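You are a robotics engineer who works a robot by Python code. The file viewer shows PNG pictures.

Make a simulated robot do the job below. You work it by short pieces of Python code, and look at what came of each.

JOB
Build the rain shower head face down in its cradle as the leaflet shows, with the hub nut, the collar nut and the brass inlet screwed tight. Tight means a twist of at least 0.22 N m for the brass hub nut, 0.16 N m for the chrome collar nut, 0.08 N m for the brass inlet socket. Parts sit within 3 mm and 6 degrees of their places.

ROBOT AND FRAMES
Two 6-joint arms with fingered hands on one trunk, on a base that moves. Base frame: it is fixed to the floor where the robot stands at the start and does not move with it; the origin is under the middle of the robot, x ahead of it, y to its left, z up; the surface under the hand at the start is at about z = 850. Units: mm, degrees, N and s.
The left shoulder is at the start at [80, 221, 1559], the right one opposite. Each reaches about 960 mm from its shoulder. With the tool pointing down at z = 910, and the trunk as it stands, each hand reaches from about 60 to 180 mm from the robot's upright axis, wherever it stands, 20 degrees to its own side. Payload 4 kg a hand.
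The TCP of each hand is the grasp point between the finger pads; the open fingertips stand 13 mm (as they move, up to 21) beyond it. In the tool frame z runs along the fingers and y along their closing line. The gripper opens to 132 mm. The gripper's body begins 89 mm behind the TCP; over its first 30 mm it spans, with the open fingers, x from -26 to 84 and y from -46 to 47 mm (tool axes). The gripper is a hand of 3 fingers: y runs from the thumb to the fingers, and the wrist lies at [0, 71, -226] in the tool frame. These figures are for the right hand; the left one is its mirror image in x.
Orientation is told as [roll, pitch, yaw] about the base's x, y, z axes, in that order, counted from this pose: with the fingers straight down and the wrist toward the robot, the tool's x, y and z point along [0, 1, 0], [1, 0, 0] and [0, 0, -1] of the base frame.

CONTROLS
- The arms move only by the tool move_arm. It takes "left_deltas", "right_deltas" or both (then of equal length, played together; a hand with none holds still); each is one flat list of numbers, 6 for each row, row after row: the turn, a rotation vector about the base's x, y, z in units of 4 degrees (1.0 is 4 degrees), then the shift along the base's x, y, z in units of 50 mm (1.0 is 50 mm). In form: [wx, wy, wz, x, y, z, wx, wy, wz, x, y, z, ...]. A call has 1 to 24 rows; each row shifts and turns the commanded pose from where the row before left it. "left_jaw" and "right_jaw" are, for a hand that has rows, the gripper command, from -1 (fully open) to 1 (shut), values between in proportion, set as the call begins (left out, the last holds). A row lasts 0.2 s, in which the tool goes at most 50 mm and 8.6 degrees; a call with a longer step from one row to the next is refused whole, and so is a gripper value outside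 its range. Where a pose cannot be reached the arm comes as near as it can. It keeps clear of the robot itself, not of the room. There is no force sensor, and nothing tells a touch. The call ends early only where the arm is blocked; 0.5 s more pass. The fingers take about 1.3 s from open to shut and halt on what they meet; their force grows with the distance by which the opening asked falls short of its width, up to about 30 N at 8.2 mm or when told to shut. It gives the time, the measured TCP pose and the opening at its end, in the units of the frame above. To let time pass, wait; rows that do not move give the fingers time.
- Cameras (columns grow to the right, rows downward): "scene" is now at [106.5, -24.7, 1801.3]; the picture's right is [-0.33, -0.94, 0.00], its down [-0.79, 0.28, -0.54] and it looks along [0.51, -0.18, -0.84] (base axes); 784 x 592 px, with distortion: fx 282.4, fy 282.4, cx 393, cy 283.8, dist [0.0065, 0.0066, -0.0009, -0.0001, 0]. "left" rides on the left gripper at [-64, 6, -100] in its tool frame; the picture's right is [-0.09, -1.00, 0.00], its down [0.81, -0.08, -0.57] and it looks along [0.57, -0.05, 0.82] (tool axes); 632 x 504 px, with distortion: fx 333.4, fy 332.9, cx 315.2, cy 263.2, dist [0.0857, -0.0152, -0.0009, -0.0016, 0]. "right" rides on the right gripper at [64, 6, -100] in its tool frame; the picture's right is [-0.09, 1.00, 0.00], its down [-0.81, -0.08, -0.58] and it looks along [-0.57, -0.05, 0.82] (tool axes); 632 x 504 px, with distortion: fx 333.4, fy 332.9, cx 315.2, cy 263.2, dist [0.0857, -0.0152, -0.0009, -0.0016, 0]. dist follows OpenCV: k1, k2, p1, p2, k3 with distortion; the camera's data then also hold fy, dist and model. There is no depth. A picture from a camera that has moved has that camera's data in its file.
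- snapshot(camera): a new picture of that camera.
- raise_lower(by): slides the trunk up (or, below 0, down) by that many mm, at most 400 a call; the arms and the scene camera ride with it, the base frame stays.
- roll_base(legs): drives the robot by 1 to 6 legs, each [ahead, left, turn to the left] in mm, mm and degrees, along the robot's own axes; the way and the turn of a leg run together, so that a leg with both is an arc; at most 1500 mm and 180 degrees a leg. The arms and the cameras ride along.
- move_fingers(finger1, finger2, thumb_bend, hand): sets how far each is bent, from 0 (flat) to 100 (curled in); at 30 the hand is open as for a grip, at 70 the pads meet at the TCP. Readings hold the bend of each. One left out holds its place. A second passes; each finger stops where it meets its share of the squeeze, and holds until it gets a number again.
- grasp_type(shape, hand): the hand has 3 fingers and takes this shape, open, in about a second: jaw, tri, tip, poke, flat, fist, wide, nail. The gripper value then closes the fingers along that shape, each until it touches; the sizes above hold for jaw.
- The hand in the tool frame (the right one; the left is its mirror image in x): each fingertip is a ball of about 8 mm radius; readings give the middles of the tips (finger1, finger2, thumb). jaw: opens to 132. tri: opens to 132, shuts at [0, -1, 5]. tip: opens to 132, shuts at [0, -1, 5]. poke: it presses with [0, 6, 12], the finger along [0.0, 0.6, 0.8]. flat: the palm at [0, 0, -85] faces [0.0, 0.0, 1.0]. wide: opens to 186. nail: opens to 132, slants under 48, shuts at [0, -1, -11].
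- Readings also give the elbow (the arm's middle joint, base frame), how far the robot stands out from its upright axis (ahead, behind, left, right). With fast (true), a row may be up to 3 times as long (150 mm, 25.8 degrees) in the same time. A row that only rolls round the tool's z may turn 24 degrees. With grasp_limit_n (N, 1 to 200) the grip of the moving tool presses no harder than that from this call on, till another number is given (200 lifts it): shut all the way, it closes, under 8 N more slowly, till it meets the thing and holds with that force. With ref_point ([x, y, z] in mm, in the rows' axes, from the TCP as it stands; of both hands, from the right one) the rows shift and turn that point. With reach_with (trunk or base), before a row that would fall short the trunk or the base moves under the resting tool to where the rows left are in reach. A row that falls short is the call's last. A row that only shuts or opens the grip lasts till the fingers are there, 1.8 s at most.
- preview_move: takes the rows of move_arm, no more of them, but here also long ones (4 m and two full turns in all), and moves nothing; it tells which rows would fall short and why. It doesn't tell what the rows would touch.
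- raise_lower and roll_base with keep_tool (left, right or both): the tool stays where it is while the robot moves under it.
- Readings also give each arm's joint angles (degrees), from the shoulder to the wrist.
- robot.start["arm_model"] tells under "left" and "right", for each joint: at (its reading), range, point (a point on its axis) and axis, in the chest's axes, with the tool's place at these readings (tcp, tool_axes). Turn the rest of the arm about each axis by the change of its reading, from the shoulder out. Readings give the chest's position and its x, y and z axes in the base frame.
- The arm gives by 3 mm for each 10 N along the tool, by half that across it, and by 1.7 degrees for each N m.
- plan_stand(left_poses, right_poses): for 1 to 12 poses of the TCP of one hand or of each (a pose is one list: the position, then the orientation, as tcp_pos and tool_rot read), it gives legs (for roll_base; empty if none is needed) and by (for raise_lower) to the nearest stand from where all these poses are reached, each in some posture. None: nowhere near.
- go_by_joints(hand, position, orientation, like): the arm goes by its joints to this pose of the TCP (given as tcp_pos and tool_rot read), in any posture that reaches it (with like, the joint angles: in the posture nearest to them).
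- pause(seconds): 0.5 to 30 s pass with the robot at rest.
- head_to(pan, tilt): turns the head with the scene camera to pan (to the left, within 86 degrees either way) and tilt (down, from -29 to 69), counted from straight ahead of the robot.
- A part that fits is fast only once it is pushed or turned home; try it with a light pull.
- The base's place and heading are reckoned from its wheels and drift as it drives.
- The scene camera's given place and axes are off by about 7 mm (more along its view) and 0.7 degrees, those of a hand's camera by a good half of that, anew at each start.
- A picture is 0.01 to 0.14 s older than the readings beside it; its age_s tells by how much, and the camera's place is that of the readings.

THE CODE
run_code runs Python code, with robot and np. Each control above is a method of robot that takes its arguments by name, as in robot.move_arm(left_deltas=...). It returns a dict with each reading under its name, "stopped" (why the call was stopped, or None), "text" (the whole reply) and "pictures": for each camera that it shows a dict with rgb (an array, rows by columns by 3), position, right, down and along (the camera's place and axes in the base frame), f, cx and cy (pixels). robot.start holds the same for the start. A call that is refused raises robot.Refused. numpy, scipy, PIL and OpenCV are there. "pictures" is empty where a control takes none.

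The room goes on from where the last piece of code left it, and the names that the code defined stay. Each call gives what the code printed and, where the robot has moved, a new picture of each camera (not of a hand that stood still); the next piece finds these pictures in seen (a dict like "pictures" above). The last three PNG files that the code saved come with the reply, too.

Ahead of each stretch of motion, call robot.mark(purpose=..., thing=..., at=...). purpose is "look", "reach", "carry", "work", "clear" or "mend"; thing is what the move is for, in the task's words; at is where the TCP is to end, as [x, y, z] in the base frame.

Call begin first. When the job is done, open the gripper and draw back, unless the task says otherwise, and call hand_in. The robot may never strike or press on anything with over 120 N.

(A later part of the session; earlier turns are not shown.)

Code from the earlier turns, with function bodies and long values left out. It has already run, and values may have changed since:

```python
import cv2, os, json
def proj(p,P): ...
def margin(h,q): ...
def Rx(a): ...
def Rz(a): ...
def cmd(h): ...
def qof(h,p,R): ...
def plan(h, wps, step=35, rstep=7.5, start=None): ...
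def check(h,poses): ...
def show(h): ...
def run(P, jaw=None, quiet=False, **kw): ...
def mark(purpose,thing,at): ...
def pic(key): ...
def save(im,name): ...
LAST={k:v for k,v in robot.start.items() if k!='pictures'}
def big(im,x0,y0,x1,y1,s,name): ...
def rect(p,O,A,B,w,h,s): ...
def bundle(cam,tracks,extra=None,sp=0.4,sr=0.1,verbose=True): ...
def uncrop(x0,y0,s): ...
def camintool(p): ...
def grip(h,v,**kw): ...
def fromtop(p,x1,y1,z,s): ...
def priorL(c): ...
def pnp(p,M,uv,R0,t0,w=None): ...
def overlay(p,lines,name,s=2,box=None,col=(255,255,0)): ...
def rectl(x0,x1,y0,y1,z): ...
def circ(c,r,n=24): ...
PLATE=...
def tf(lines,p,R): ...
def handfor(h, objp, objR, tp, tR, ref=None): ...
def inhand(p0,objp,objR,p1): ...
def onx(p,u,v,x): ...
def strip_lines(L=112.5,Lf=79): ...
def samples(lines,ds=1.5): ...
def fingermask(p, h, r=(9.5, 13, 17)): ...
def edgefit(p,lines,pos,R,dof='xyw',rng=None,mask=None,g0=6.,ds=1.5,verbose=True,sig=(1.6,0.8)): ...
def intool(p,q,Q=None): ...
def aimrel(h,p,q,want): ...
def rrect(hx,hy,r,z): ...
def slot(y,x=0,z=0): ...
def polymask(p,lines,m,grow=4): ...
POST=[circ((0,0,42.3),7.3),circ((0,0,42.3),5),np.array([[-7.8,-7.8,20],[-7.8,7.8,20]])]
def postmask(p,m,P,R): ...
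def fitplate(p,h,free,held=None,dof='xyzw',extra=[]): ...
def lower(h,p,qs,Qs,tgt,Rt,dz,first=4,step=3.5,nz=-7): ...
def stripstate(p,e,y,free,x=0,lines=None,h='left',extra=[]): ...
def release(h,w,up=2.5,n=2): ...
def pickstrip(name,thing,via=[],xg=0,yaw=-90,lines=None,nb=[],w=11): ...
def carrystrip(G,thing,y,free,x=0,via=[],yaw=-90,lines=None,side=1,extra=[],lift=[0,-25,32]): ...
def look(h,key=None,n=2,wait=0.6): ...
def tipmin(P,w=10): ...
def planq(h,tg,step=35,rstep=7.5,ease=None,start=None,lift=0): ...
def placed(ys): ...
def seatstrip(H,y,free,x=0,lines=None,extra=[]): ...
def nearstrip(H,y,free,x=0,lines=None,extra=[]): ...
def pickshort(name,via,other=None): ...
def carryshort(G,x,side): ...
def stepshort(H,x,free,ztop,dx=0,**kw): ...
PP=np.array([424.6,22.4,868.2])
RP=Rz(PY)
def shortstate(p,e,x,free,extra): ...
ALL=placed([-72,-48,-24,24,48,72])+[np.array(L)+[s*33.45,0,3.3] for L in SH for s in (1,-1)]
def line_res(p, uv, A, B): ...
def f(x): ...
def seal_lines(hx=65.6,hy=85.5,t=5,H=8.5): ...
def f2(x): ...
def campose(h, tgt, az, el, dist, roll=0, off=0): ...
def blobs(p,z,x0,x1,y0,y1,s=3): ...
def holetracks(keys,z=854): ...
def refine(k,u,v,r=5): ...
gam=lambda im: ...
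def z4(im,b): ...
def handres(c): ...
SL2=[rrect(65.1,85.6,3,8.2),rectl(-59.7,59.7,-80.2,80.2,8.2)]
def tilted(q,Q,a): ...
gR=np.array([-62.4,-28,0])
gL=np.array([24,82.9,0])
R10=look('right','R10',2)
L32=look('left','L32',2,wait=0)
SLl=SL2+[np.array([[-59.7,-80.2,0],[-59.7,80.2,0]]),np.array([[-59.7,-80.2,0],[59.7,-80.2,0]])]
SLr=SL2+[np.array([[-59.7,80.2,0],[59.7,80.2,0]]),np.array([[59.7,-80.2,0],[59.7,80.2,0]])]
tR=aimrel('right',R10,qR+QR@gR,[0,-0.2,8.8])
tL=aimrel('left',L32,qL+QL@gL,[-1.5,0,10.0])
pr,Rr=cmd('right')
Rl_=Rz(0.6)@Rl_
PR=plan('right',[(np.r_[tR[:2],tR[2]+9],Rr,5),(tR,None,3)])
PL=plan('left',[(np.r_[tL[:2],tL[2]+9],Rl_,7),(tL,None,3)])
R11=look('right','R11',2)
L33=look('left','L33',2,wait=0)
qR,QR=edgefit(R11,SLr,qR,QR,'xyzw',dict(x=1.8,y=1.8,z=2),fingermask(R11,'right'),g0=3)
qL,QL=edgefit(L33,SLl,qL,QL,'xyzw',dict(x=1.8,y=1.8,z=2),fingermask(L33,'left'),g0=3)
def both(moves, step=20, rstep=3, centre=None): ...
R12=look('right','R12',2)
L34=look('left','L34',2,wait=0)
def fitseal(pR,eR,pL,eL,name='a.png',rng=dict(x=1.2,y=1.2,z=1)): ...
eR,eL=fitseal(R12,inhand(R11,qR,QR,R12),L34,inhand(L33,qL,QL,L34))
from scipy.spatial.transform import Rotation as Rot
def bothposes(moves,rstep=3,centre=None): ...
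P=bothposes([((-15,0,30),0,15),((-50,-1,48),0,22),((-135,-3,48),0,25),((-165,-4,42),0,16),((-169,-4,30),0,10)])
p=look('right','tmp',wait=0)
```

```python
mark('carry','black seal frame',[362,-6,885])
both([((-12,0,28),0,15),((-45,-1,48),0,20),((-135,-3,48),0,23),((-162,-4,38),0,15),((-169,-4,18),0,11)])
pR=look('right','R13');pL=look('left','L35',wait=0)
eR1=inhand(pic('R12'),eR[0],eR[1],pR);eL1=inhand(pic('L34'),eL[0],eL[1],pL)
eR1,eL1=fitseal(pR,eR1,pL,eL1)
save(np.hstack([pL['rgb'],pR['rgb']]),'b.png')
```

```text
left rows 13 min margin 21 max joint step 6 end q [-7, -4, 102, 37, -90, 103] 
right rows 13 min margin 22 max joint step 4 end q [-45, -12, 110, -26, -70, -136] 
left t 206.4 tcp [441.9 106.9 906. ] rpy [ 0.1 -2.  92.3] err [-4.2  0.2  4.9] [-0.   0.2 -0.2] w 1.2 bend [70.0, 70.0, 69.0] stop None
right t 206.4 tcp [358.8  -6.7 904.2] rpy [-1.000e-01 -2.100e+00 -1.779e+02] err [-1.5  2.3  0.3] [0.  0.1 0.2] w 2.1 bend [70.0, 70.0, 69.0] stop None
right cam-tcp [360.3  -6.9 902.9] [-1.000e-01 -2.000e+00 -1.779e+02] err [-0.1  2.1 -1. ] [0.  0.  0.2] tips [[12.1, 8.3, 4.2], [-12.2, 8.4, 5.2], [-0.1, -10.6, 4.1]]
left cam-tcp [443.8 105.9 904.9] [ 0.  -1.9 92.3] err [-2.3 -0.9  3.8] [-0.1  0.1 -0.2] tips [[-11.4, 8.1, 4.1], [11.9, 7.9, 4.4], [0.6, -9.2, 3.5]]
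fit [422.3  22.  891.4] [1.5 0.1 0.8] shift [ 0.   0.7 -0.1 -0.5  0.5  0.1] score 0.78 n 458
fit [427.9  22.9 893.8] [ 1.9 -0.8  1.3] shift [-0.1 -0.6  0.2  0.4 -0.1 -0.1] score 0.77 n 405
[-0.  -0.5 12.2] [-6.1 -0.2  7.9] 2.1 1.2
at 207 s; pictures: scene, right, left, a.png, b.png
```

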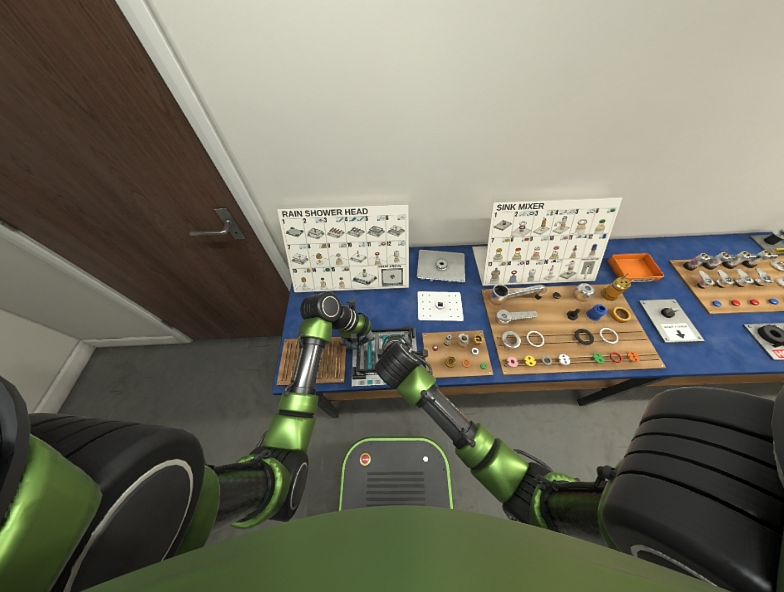

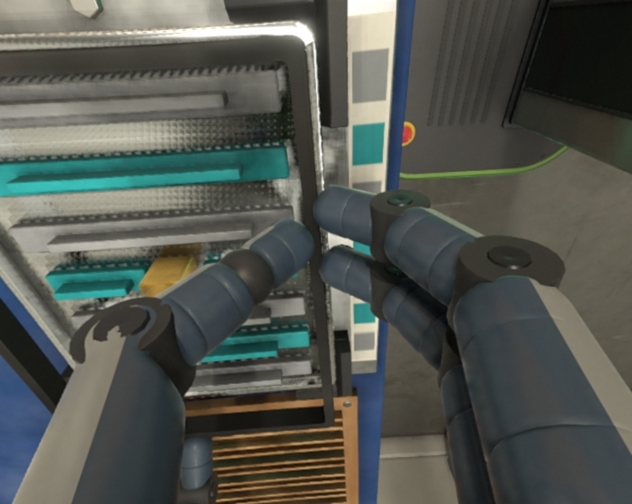

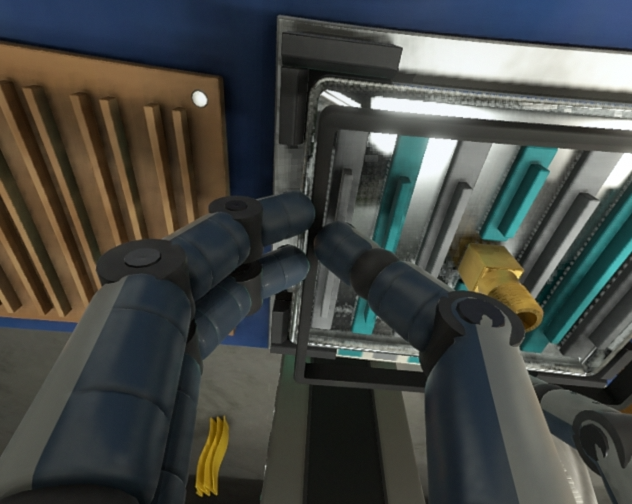

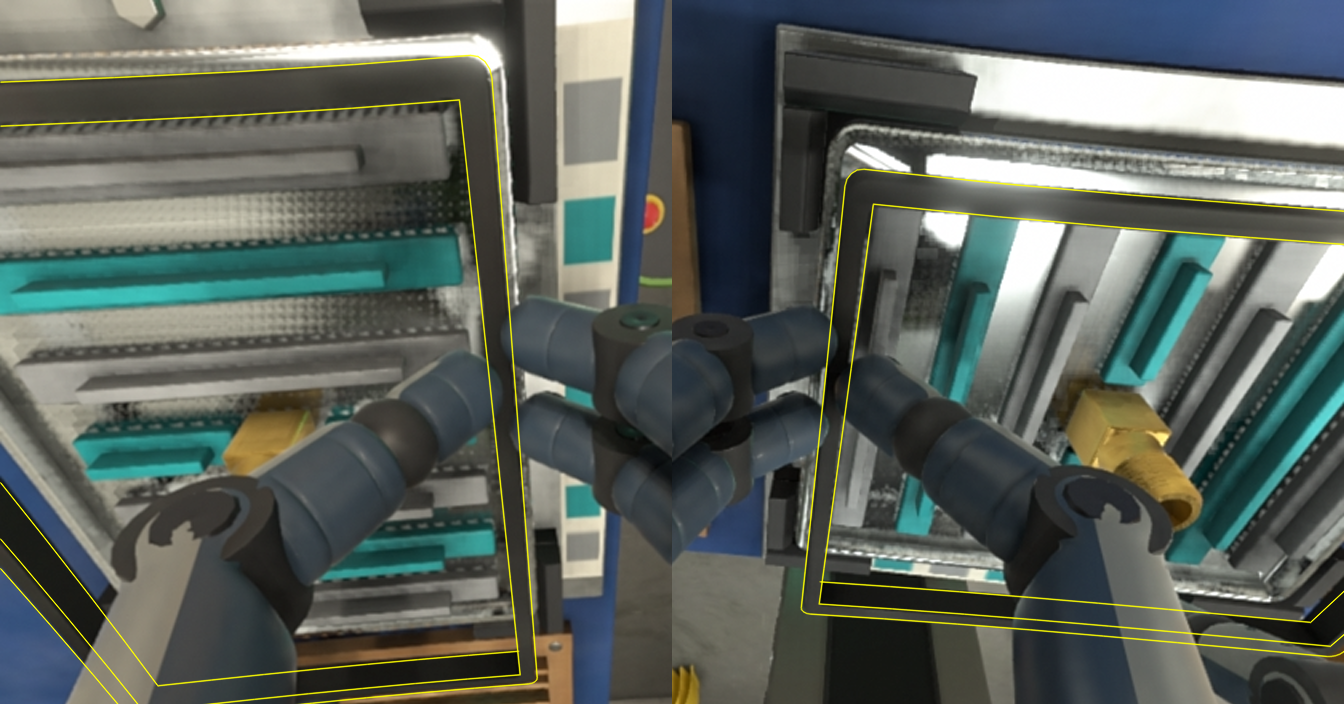

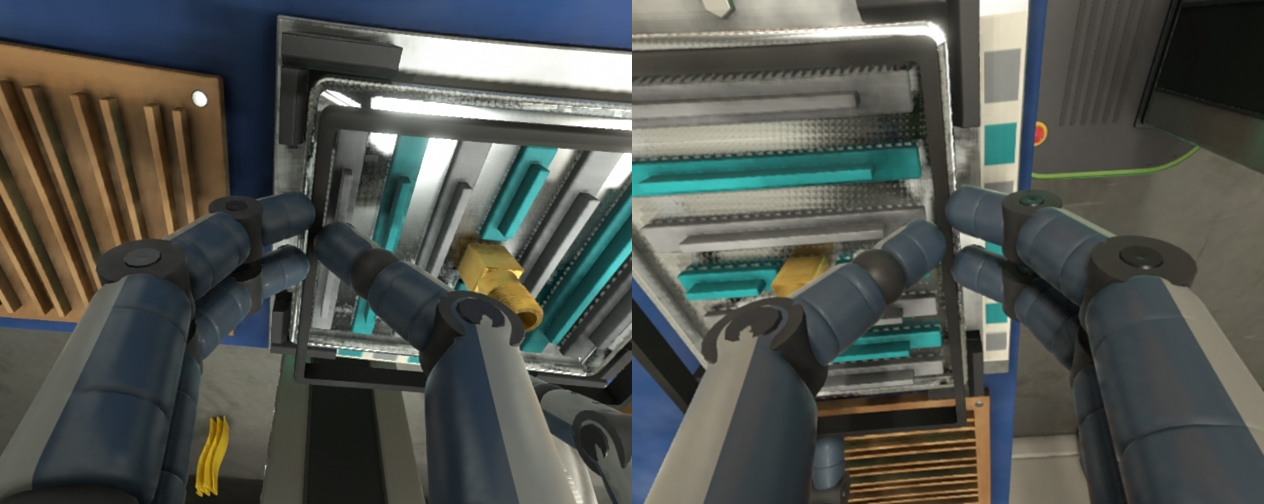

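```python
def sealmask(p,e,h):
    m=fingermask(p,h).copy()
    im=np.zeros(p['rgb'].shape[:2],np.uint8)
    for L in tf(SL2,*e):
        L=np.array(L);D=np.concatenate([np.linspace(a,b,12) for a,b in zip(L[:-1],L[1:])]);uv=proj(p,D);uv=uv[(np.abs(uv)<3000).all(1)]
        cv2.polylines(im,[np.round(uv).astype(np.int32)],False,1,14)
    return m,im
m,im=sealmask(pR,eR1,'right');print(m.dtype,m.mean(),im.mean())
print(len(ALL),len(POST),len(PLATE))
for L in PLATE: print(np.array(L).min(0),np.array(L).max(0))
for L in SL2: print(np.array(L).min(0),np.array(L).max(0))
save(np.hstack([overlay(pR,tf(ALL+POST+PLATE,PP,RP),None,1.6,(0,0,420,440)),overlay(pL,tf(ALL+POST+PLATE,PP,RP),None,1.6,(212,0,632,440))]),'a.png')
```

```text
uint8 0.3785098955193892 0.08881793751255776
16 3 10
[-53.3 -75.1   0. ] [ 53.3 -68.9   0. ]
[-53.3 -51.1   0. ] [ 53.3 -44.9   0. ]
[-53.3 -27.1   0. ] [ 53.3 -20.9   0. ]
[-53.3  20.9   0. ] [53.3 27.1  0. ]
[-53.3  44.9   0. ] [53.3 51.1  0. ]
[-53.3  68.9   0. ] [53.3 75.1  0. ]
[-52.4  -3.1   0. ] [-14.5   3.1   0. ]
[14.5 -3.1  0. ] [52.4  3.1  0. ]
[-7.3 -7.3 42.3] [ 7.3  7.3 42.3]
[-7.8 -7.8 20. ] [ 7.8  7.8 20. ]
[-65.1 -85.6   8.2] [65.1 85.6  8.2]
[-59.7 -80.2   8.2] [59.7 80.2  8.2]
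at 207 s; pictures: a.png
```

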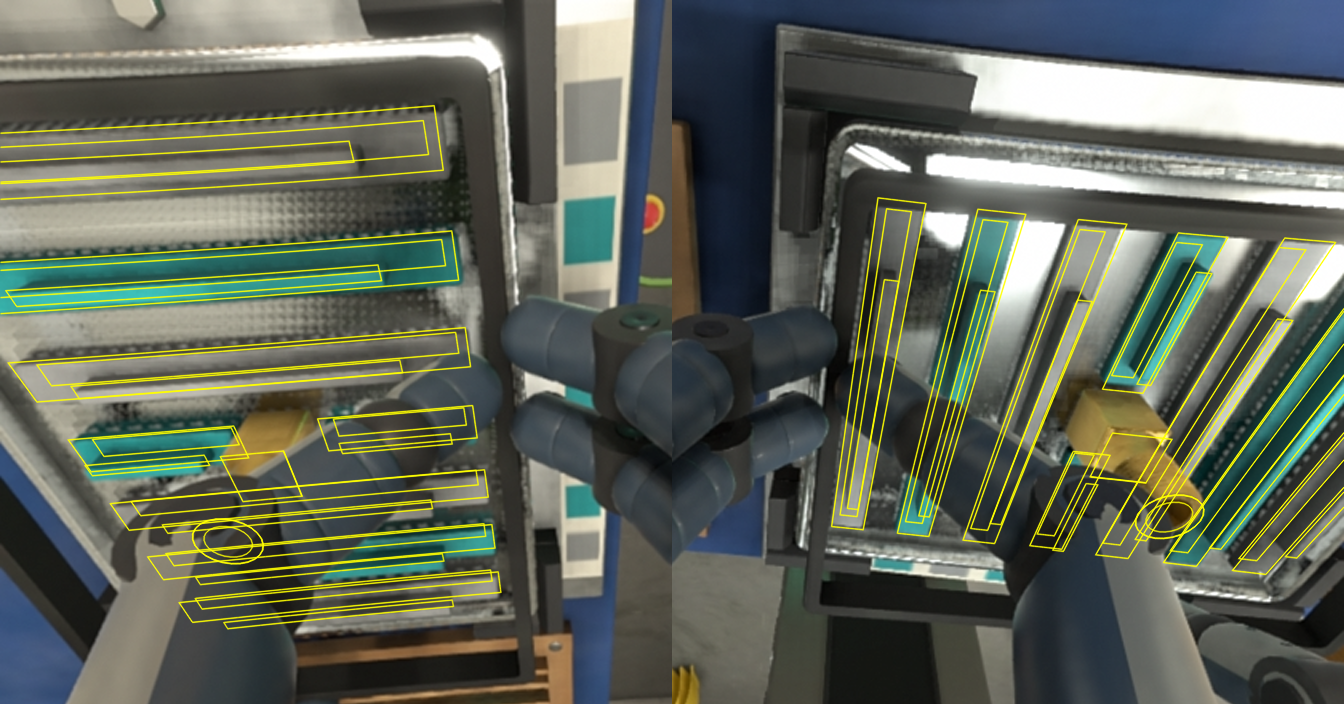

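```python
m,im=sealmask(pR,eR1,'right');print(np.unique(m),m[10,10],m[400,550])
def sealrel(pR,eR,pL,eL,name='a.png',dof='xyzw'):
    out=[];ims=[]
    for p,e,h,box in((pR,eR,'right',(0,0,420,440)),(pL,eL,'left',(212,0,632,440))):
        m,im=sealmask(p,e,h);mk=((m>0)|(im>0)).astype(np.uint8)*m.max()
        f=edgefit(p,ALL+POST,PP,RP,dof,dict(x=3,y=3,z=2),mk,g0=5)
        rel=f[1].T@(e[0]-f[0]);print(h,'seal in plate',rel.round(2),Rot.from_matrix(f[1].T@e[1]).as_euler('xyz',degrees=True).round(2))
        g=gR if h=='right' else gL
        print('   grip pt offset',(f[1].T@(e[0]+e[1]@g-f[0])-g).round(2))
        out.append(f);ims.append(overlay(p,tf(ALL+POST,*f),None,1.6,box))
    save(np.hstack(ims),name);return out
fR,fL=sealrel(pR,eR1,pL,eL1)
```

```text
[0 1] 0 1
fit [424.5  23.  870. ] [0.  0.  0.6] shift [-0.1  0.6  1.8 -0.5] score 0.74 n 1017
right seal in plate [-2.15 -0.98 21.39] [1.51 0.07 0.15]
   grip pt offset [-2.08 -1.14 20.73]
fit [427.   23.3 869.6] [0.  0.  1.5] shift [2.4 0.9 1.4 0.4] score 0.71 n 1047
left seal in plate [ 0.85 -0.42 24.24] [ 1.93 -0.84 -0.21]
   grip pt offset [ 1.1  -0.56 27.38]
at 207 s; pictures: a.png
```

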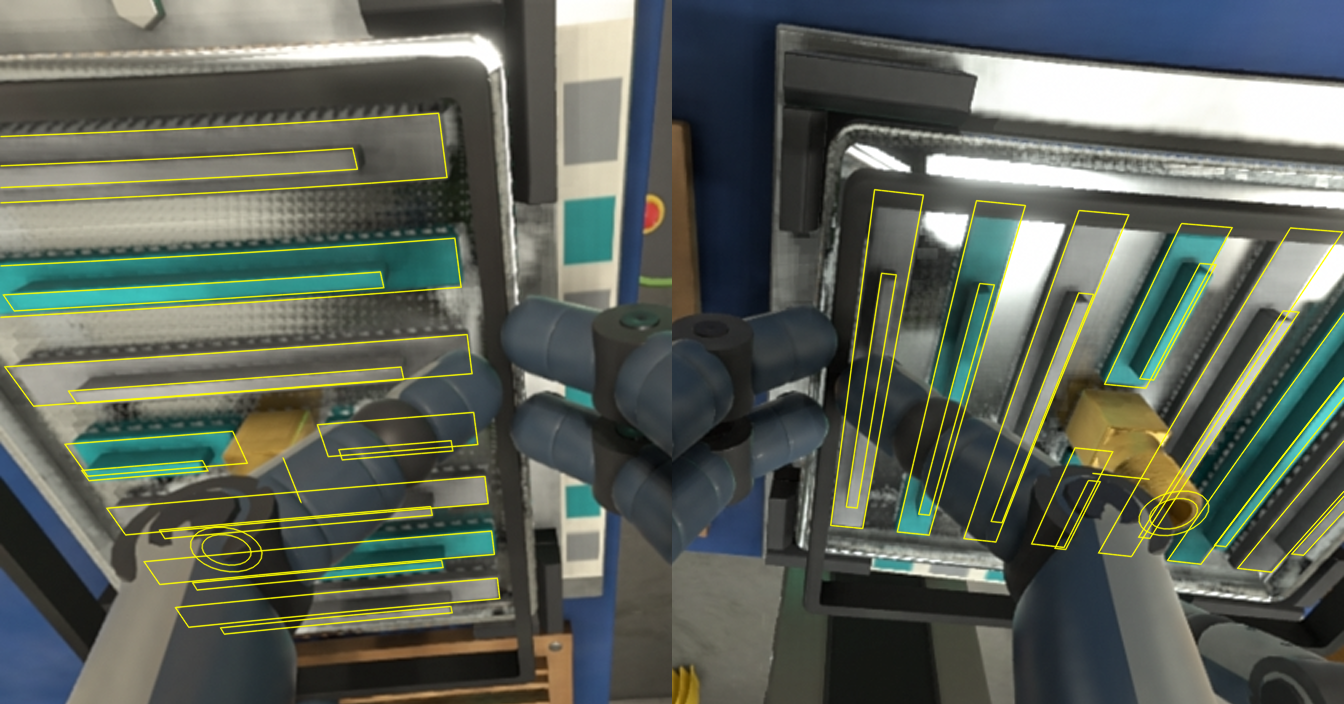

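```python
def mv2(dl,dr,n=2):
    P={}
    for h,d in(('left',dl),('right',dr)):
        if d is None: continue
        p,R=cmd(h);P[h]=[(p+np.array(d,float)*(i+1)/n,R) for i in range(n)]
    return run(P,quiet=True)
mv2((2.1,0.6,-12),(2.1,0.6,-11),3)
pR2=look('right','R14');pL2=look('left','L36',wait=0)
eR2=inhand(pR,eR1[0],eR1[1],pR2);eL2=inhand(pL,eL1[0],eL1[1],pL2)
eR2,eL2=fitseal(pR2,eR2,pL2,eL2)
fR,fL=sealrel(pR2,eR2,pL2,eL2,'b.png')
```

```text
right cam-tcp [364.   -8.1 893.1] [  -0.    -2.1 -178. ] err [1.5 0.3 0.2] [-0.   0.1  0.1] tips [[12.1, 8.3, 4.2], [-12.2, 8.4, 5.2], [-0.1, -10.6, 4.1]]
left cam-tcp [446.5 103.9 895.3] [ 0.  -2.  92.2] err [-1.7 -3.5  6.1] [-0.   0.1 -0.3] tips [[-11.4, 8.1, 4.1], [11.9, 7.9, 4.4], [0.6, -9.2, 3.5]]
fit [426.2  20.5 882. ] [1.5 0.3 1. ] shift [ 0.1 -0.2  0.5  0.   0.1  0.3] score 0.71 n 462
fit [431.2  21.2 885.7] [ 1.9 -1.7  1.1] shift [ 0.8  0.3  1.6 -0.  -0.8 -0.1] score 0.77 n 405
[ 0.5 -0.7 11.6] [-7.1  0.1  6.1] 2.1 1.3
fit [424.3  22.  870.8] [0.  0.  0.5] shift [-0.3 -0.4  2.6 -0.7] score 0.72 n 1003
right seal in plate [ 1.97 -1.49 11.14] [1.49 0.26 0.49]
   grip pt offset [ 2.21 -2.01 10.7 ]
fit [425.3  22.  870.1] [0.  0.  1.4] shift [ 0.7 -0.4  1.9  0.3] score 0.69 n 983
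left seal in plate [ 5.92 -0.96 15.54] [ 1.95 -1.7  -0.33]
   grip pt offset [ 6.31 -1.14 19.07]
at 208 s; pictures: scene, right, left, a.png, b.png
```

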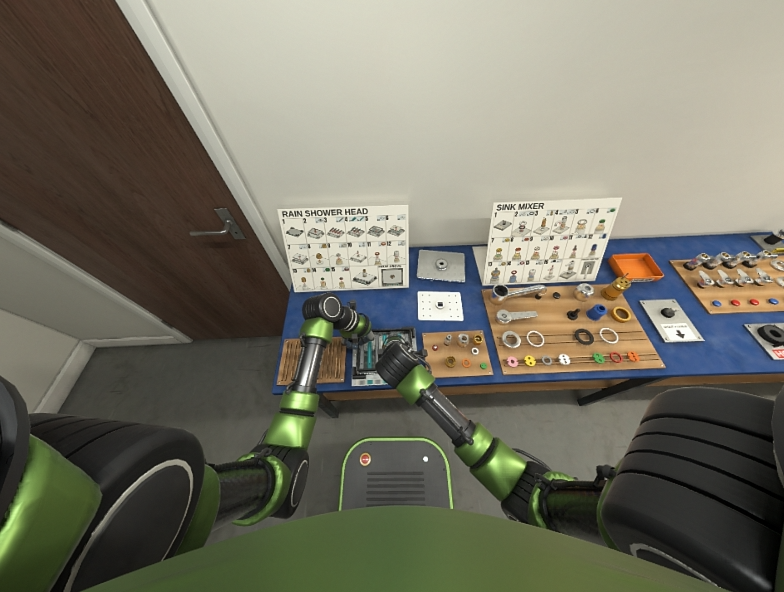

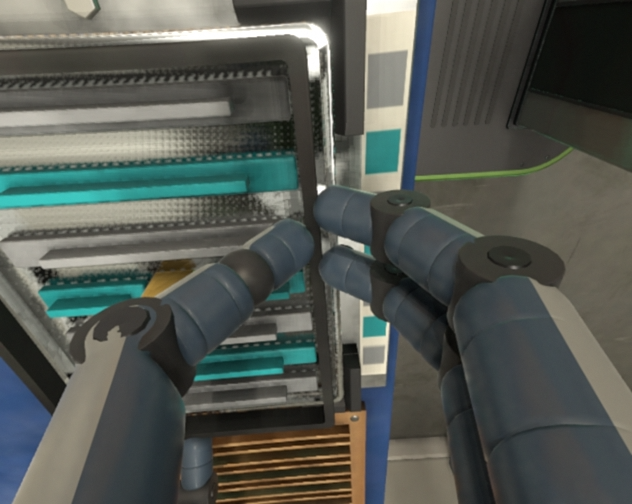

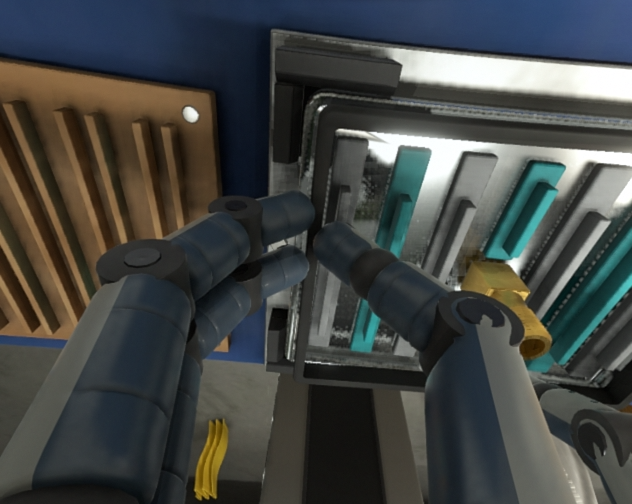

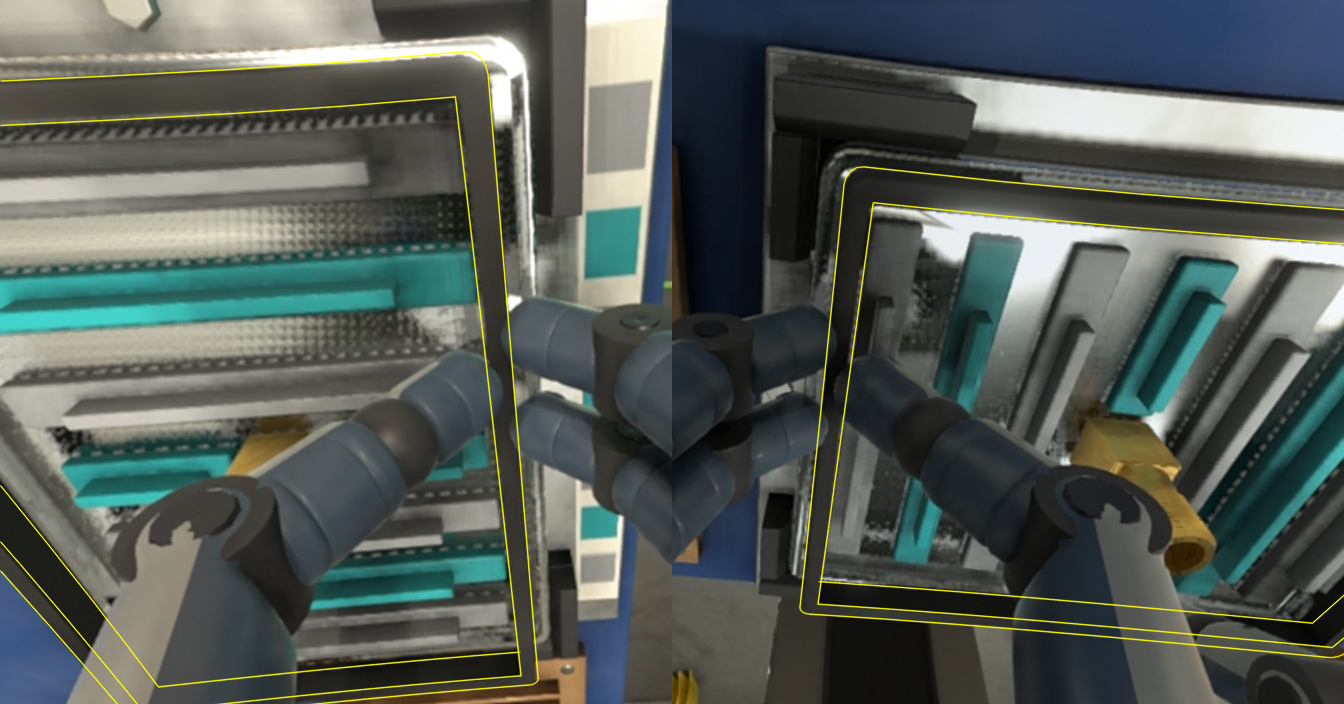

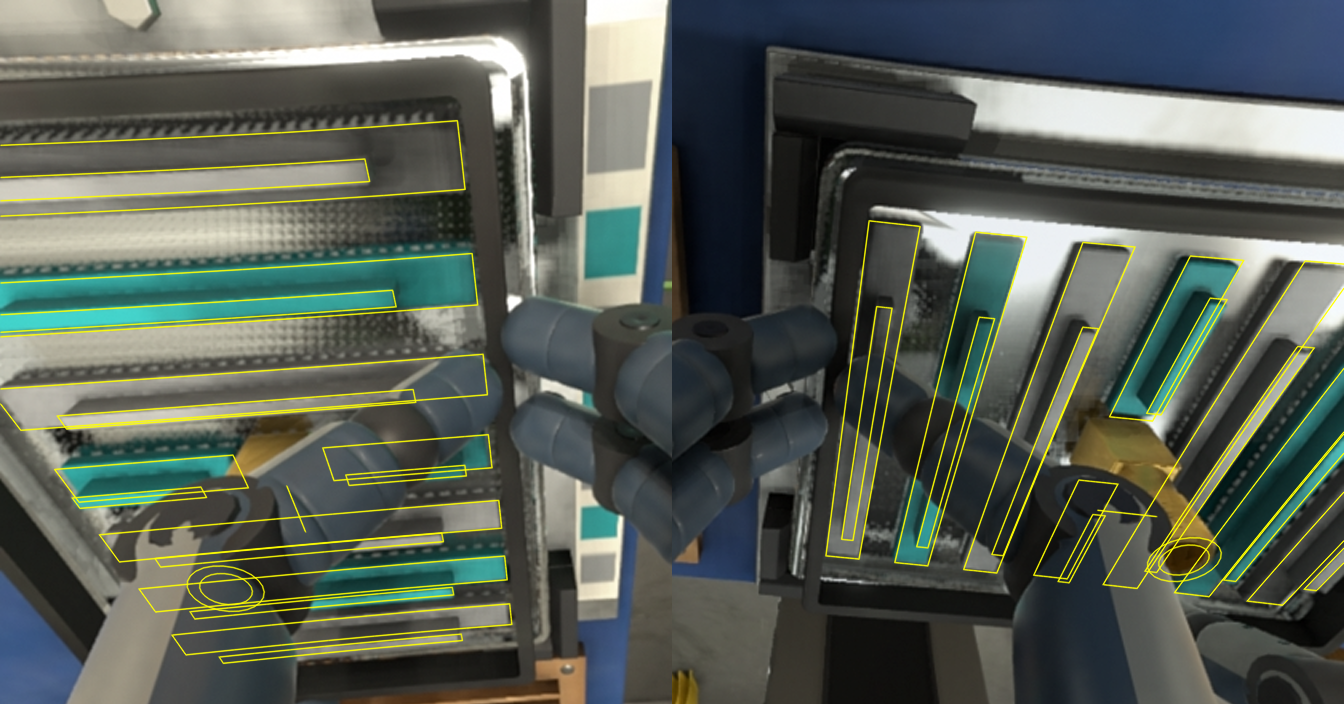

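```python
mv2((-2.0,1.3,-3),(-2.0,1.3,-2.5),2)
def sealcheck(kR,kL):
    global pR2,pL2,eR2,eL2,fR,fL
    a=look('right',kR);b=look('left',kL,wait=0)
    e1=inhand(pR2,eR2[0],eR2[1],a);e2=inhand(pL,eL1[0],eL1[1],b)
    pR2,pL2=a,b
    eR2,eL2=fitseal(pR2,e1,pL2,e2)
    fR,fL=sealrel(pR2,eR2,pL2,eL2,'b.png')
sealcheck('R15','L37')
```

```text
right cam-tcp [360.8  -6.2 889.8] [  -0.2   -2.  -178. ] err [ 0.3  0.9 -0.6] [0.2 0.  0.1] tips [[12.1, 8.3, 4.2], [-11.8, 7.4, 5.3], [-0.1, -10.6, 4.1]]
left cam-tcp [445.3 105.2 894.2] [-0.3 -1.8 92.4] err [-0.9 -3.5  8.1] [-0.2 -0.2 -0.1] tips [[-11.4, 8.1, 4.1], [11.9, 7.9, 4.4], [0.7, -8.6, 3.3]]
fit [423.6  21.8 878. ] [2.8 0.5 0.3] shift [ 0.6 -0.5 -0.8  1.1  0.3 -0.7] score 0.70 n 459
fit [429.4  23.2 883.7] [ 2.6 -2.9  0.3] shift [-0.2  1.1  0.4  0.8 -1.8 -1. ] score 0.78 n 406
[ 0.3 -1.  12.6] [-7.4  0.5  5.6] 2.2 2.0
fit [423.3  22.4 870.7] [0.  0.  0.5] shift [-1.3  0.   2.5 -0.6] score 0.72 n 984
right seal in plate [ 0.27 -0.59  7.3 ] [ 2.77  0.52 -0.26]
   grip pt offset [ 0.13 -0.27  6.51]
fit [425.3  23.4 869.8] [0.  0.  1.7] shift [0.7 1.  1.6 0.6] score 0.71 n 986
left seal in plate [ 4.12 -0.26 13.89] [ 2.56 -2.91 -1.38]
   grip pt offset [ 5.89 -0.94 18.82]
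at 210 s; pictures: scene, a.png, b.png
```

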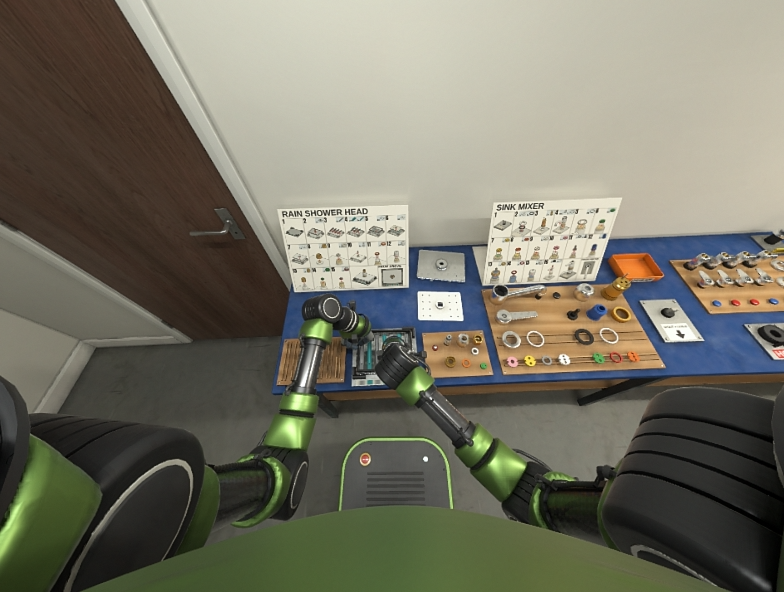

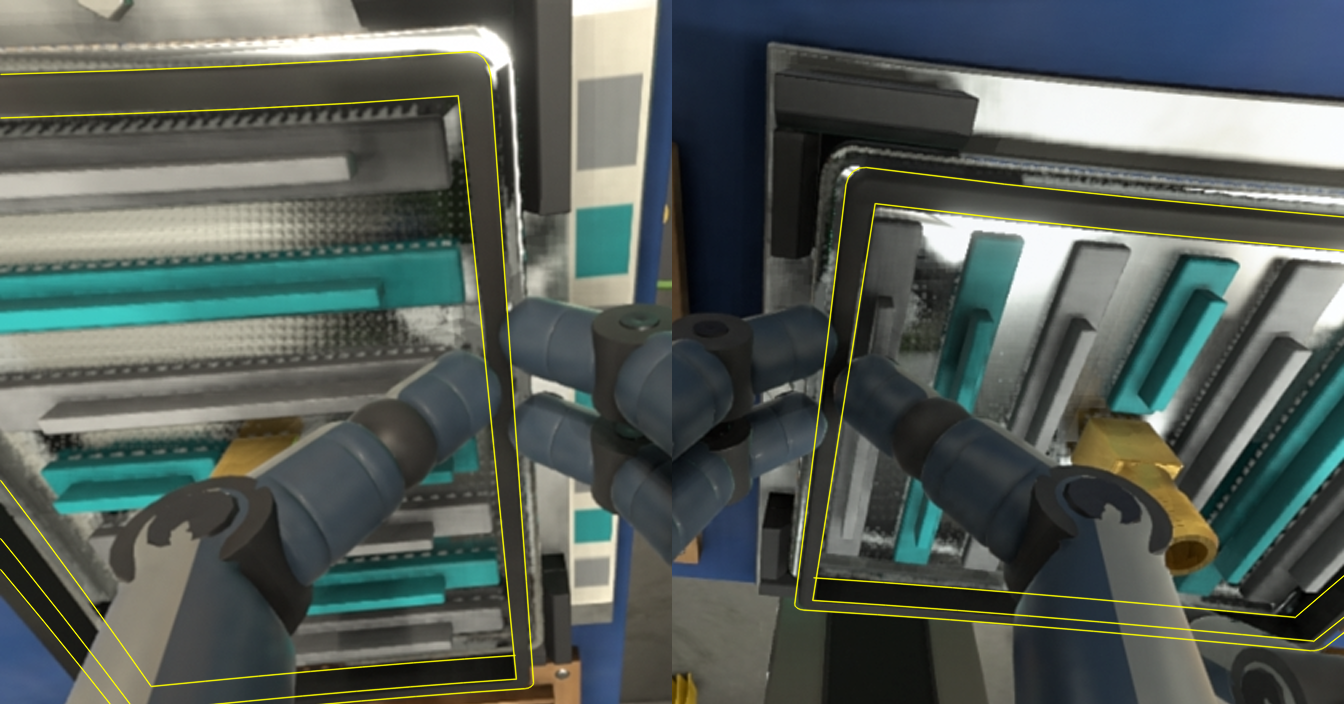

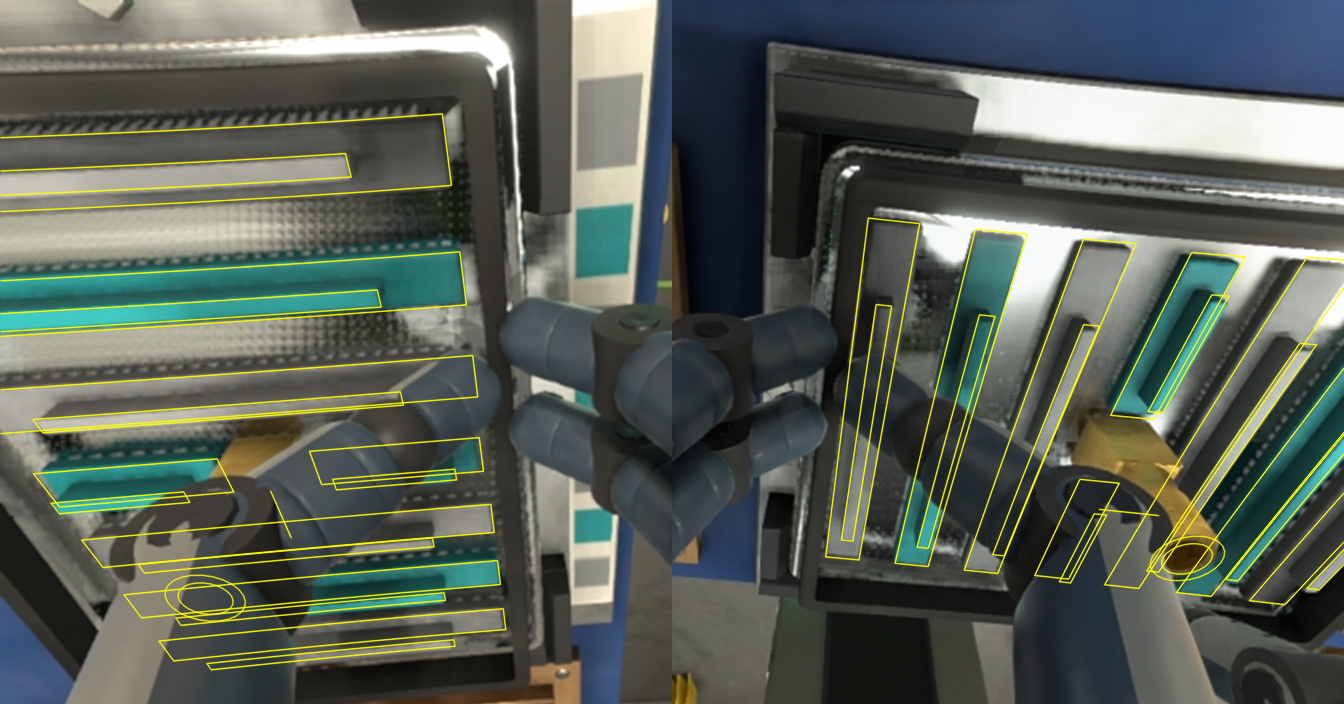

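```python
p,R=cmd('left')
run({'left':[(p+[0,0,1.0],R),(p+[0,0,2.0],R)]},{'left':1-2*18/186})
a=look('right','R16');b=look('left','L38',wait=0)
save(np.hstack([overlay(a,tf(SL2,fR[0],fR[1]),None,1.6,(0,0,420,440)),overlay(b,tf(SL2,fL[0],fL[1]),None,1.6,(212,0,632,440))]),'a.png')
save(np.hstack([gam(b['rgb'],0.7),gam(a['rgb'],0.7)]),'b.png')
```

```text
left t 210.8 tcp [445.4 107.1 895.4] rpy [-0.2 -2.  92.2] err [-0.8 -1.6  7.3] [ 0.  -0.1 -0.3] w 16.4 bend [65.0, 65.0, 65.0] stop None
right cam-tcp [360.3  -6.4 889.9] [  -0.2   -2.  -178. ] err [-0.2  0.8 -0.4] [0.1 0.  0.1] tips [[12.1, 7.1, 5.0], [-11.6, 8.6, 5.3], [-0.1, -10.6, 4.1]]
left cam-tcp [445.2 106.5 893.5] [-0.  -2.  92.2] err [-1.1 -2.2  5.4] [-0.   0.  -0.3] tips [[-11.6, 17.5, 5.1], [11.8, 17.1, 5.6], [0.2, -21.1, 5.1]]
Traceback (most recent call last):
  File "code105", line 5, in <module>
    save(np.hstack([gam(b['rgb'],0.7),gam(a['rgb'],0.7)]),'b.png')
                    ~~~^^^^^^^^^^^^^^
TypeError: <lambda>() takes 1 positional argument but 2 were given
at 212 s; pictures: scene, left, a.png
```

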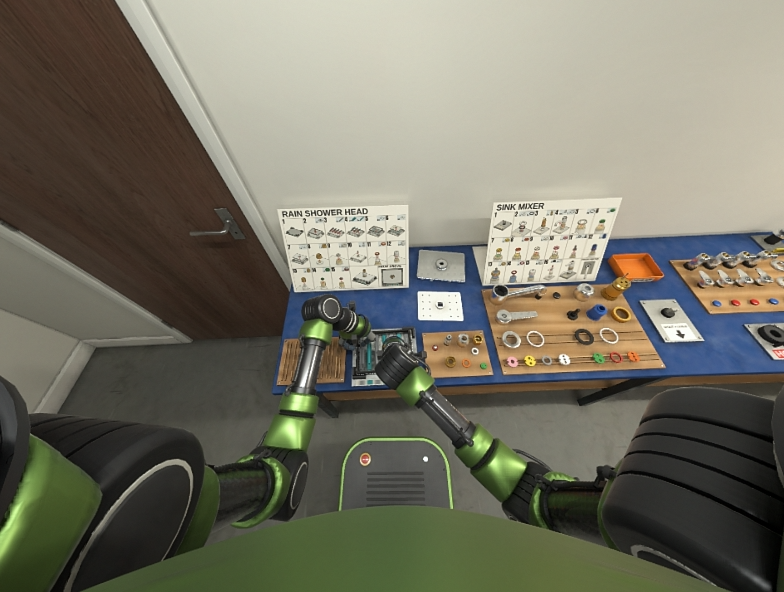

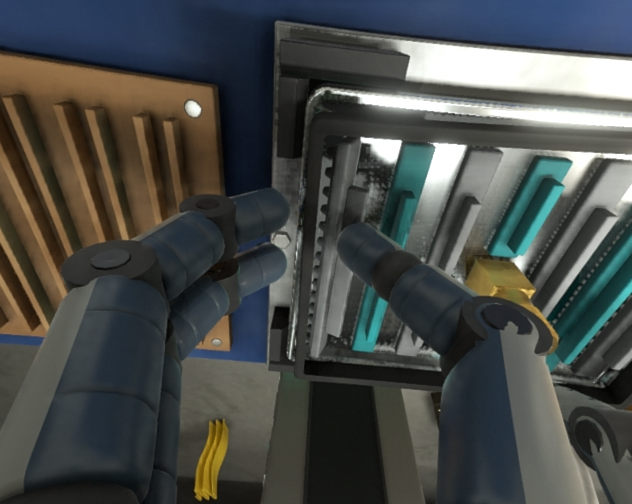

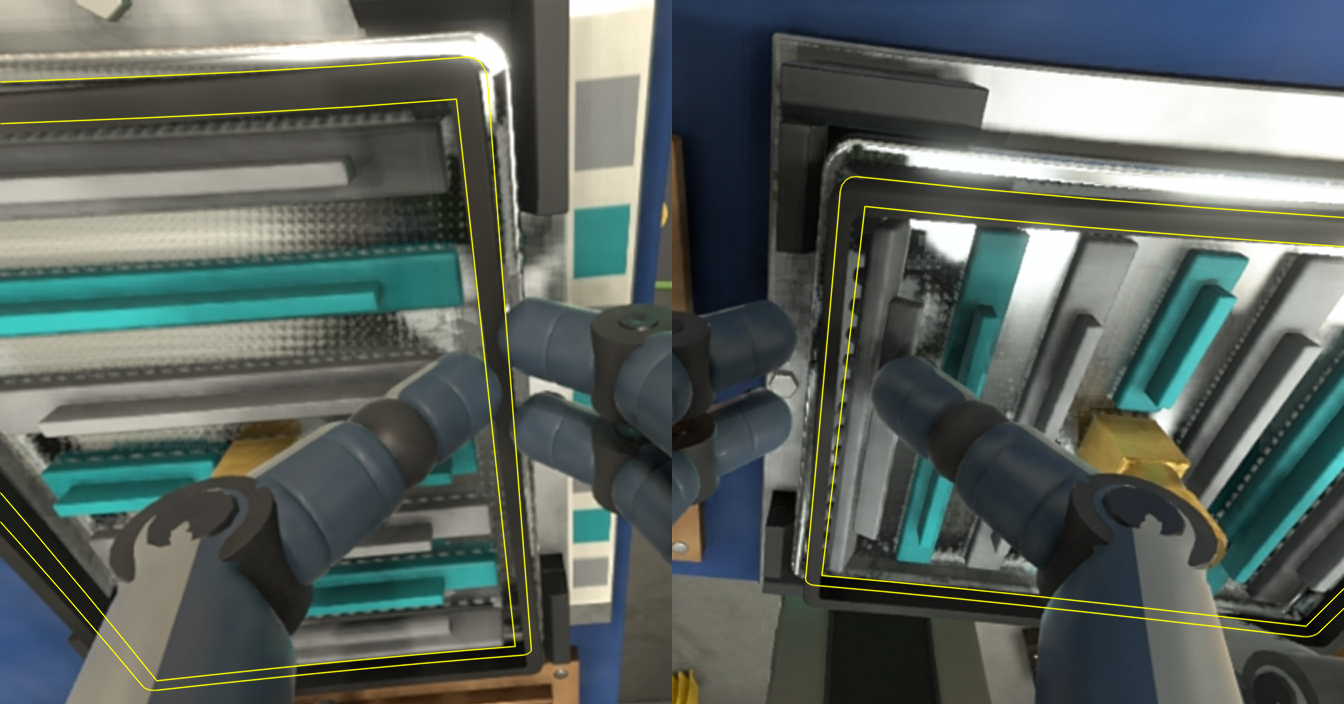

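```python
big(gam(b['rgb']),260,80,460,400,3.5,'a.png')
big(gam(a['rgb']),60,280,380,470,4,'b.png')
big(gam(pL2['rgb']),260,80,460,400,3.5,'c.png')
```

```text
at 212 s; pictures: a.png, b.png, c.png
```

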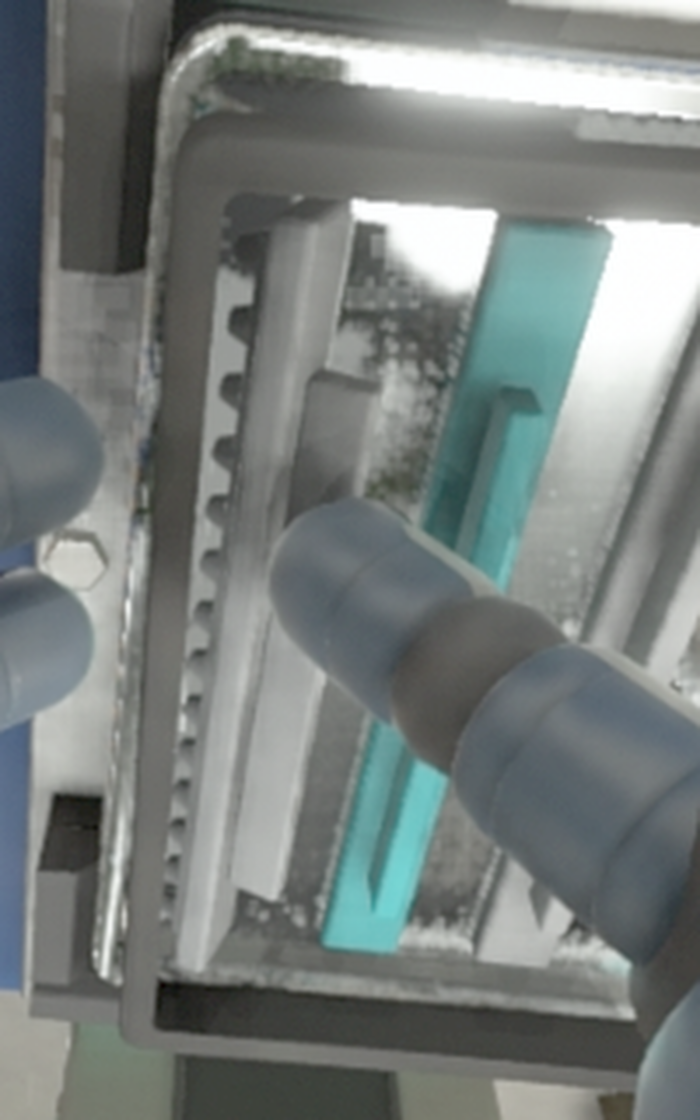

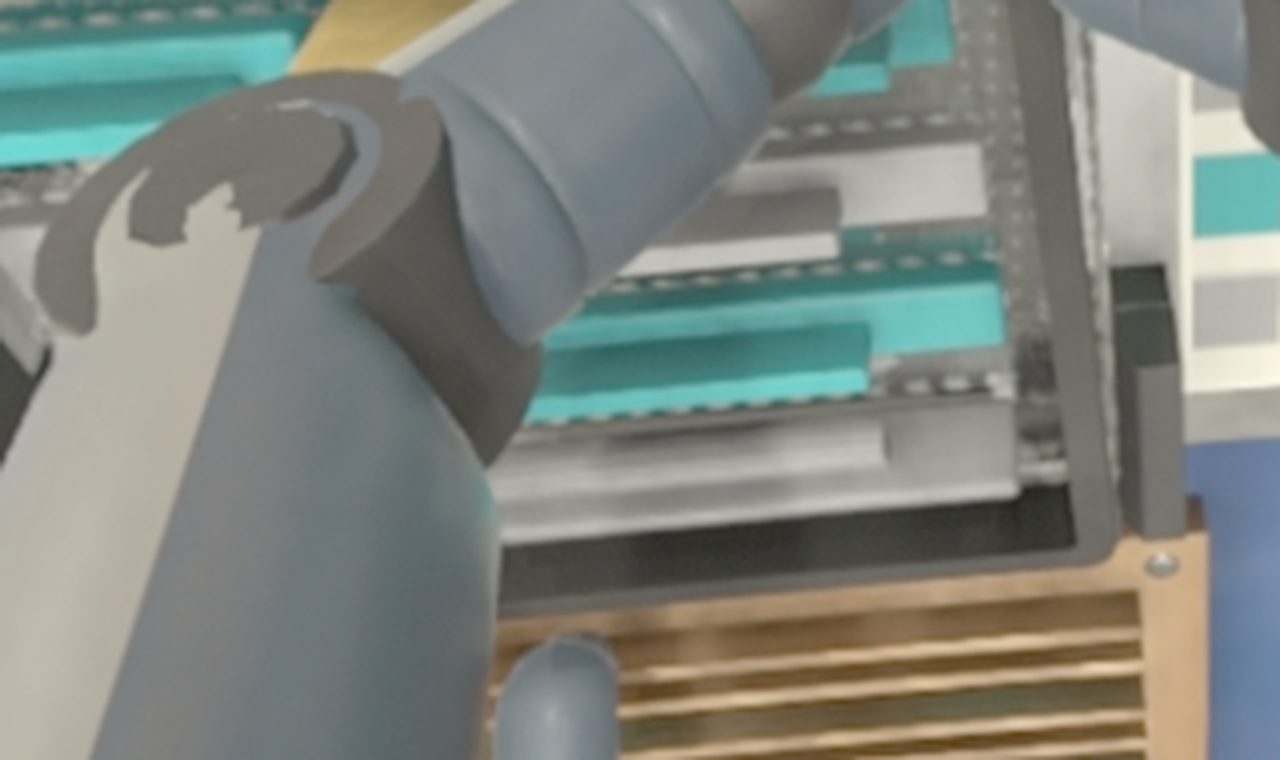

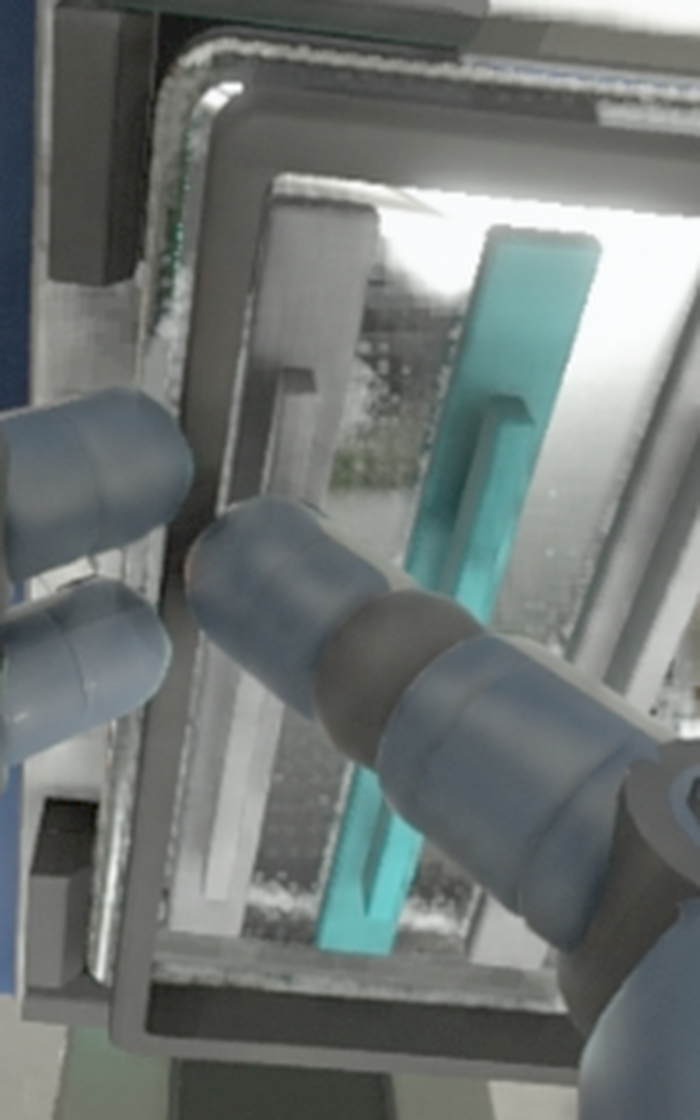

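```python
for L in ALL[:4]: print(np.array(L).min(0),np.array(L).max(0))
m=fingermask(b,'left')
others=[L for L in ALL if np.array(L)[:,1].mean()<65]
fb=edgefit(b,others+POST,fL[0],fL[1],'xyzw',dict(x=3,y=3,z=2),m,g0=5)
fa=edgefit(a,others+POST,fR[0],fR[1],'xyzw',dict(x=3,y=3,z=2),fingermask(a,'right'),g0=5)
S72=[np.array(L,float) for L in ALL if np.array(L)[:,1].mean()>65]
hw=(S72[0][:,1].max()-S72[0][:,1].min())/2;print(hw)
def rolled(th,dy=0,dz=0,dx=0):
    piv=np.array([0,72-hw,0]);Ls=S72+[S72[0]*[1,1,0]]
    return [(Rx(th)@(L-piv).T).T+piv+[dx,dy,dz] for L in Ls]
ims=[]
for th in (45,55,66):
    ims.append(overlay(dict(b,rgb=gam(b['rgb'])),tf(rolled(th),*fb),None,3,(290,110,400,380)))
save(np.hstack(ims),'a.png')
ims=[]
for th in (45,55,66):
    ims.append(overlay(dict(a,rgb=gam(a['rgb'])),tf(rolled(th),*fa),None,4,(160,350,350,440)))
save(np.vstack(ims),'b.png')
t=b['tool'][0]+b['tool'][1]@np.array(b['tips'][2]) if np.abs(np.array(b['tips'][2])).max()<200 else np.array(b['tips'][2])
print('thumb in plate',fb[1].T@(t-fb[0]))
```

```text
[-56.25 -77.75   3.3 ] [ 56.25 -66.25   3.3 ]
[-39.5 -73.8  10.5] [ 39.5 -70.2  10.5]
[-56.25 -53.75   3.3 ] [ 56.25 -42.25   3.3 ]
[-39.5 -49.8  10.5] [ 39.5 -46.2  10.5]
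fit [425.6  24.4 870. ] [0.  0.  1.5] shift [ 0.3  1.   0.2 -0.2] score 0.75 n 727
fit [423.3  23.3 870.4] [0.  0.  0.7] shift [-0.   0.9 -0.3  0.2] score 0.71 n 889
5.75
thumb in plate [21.77419433 60.65699587 17.71155965]
at 212 s; pictures: a.png, b.png
```

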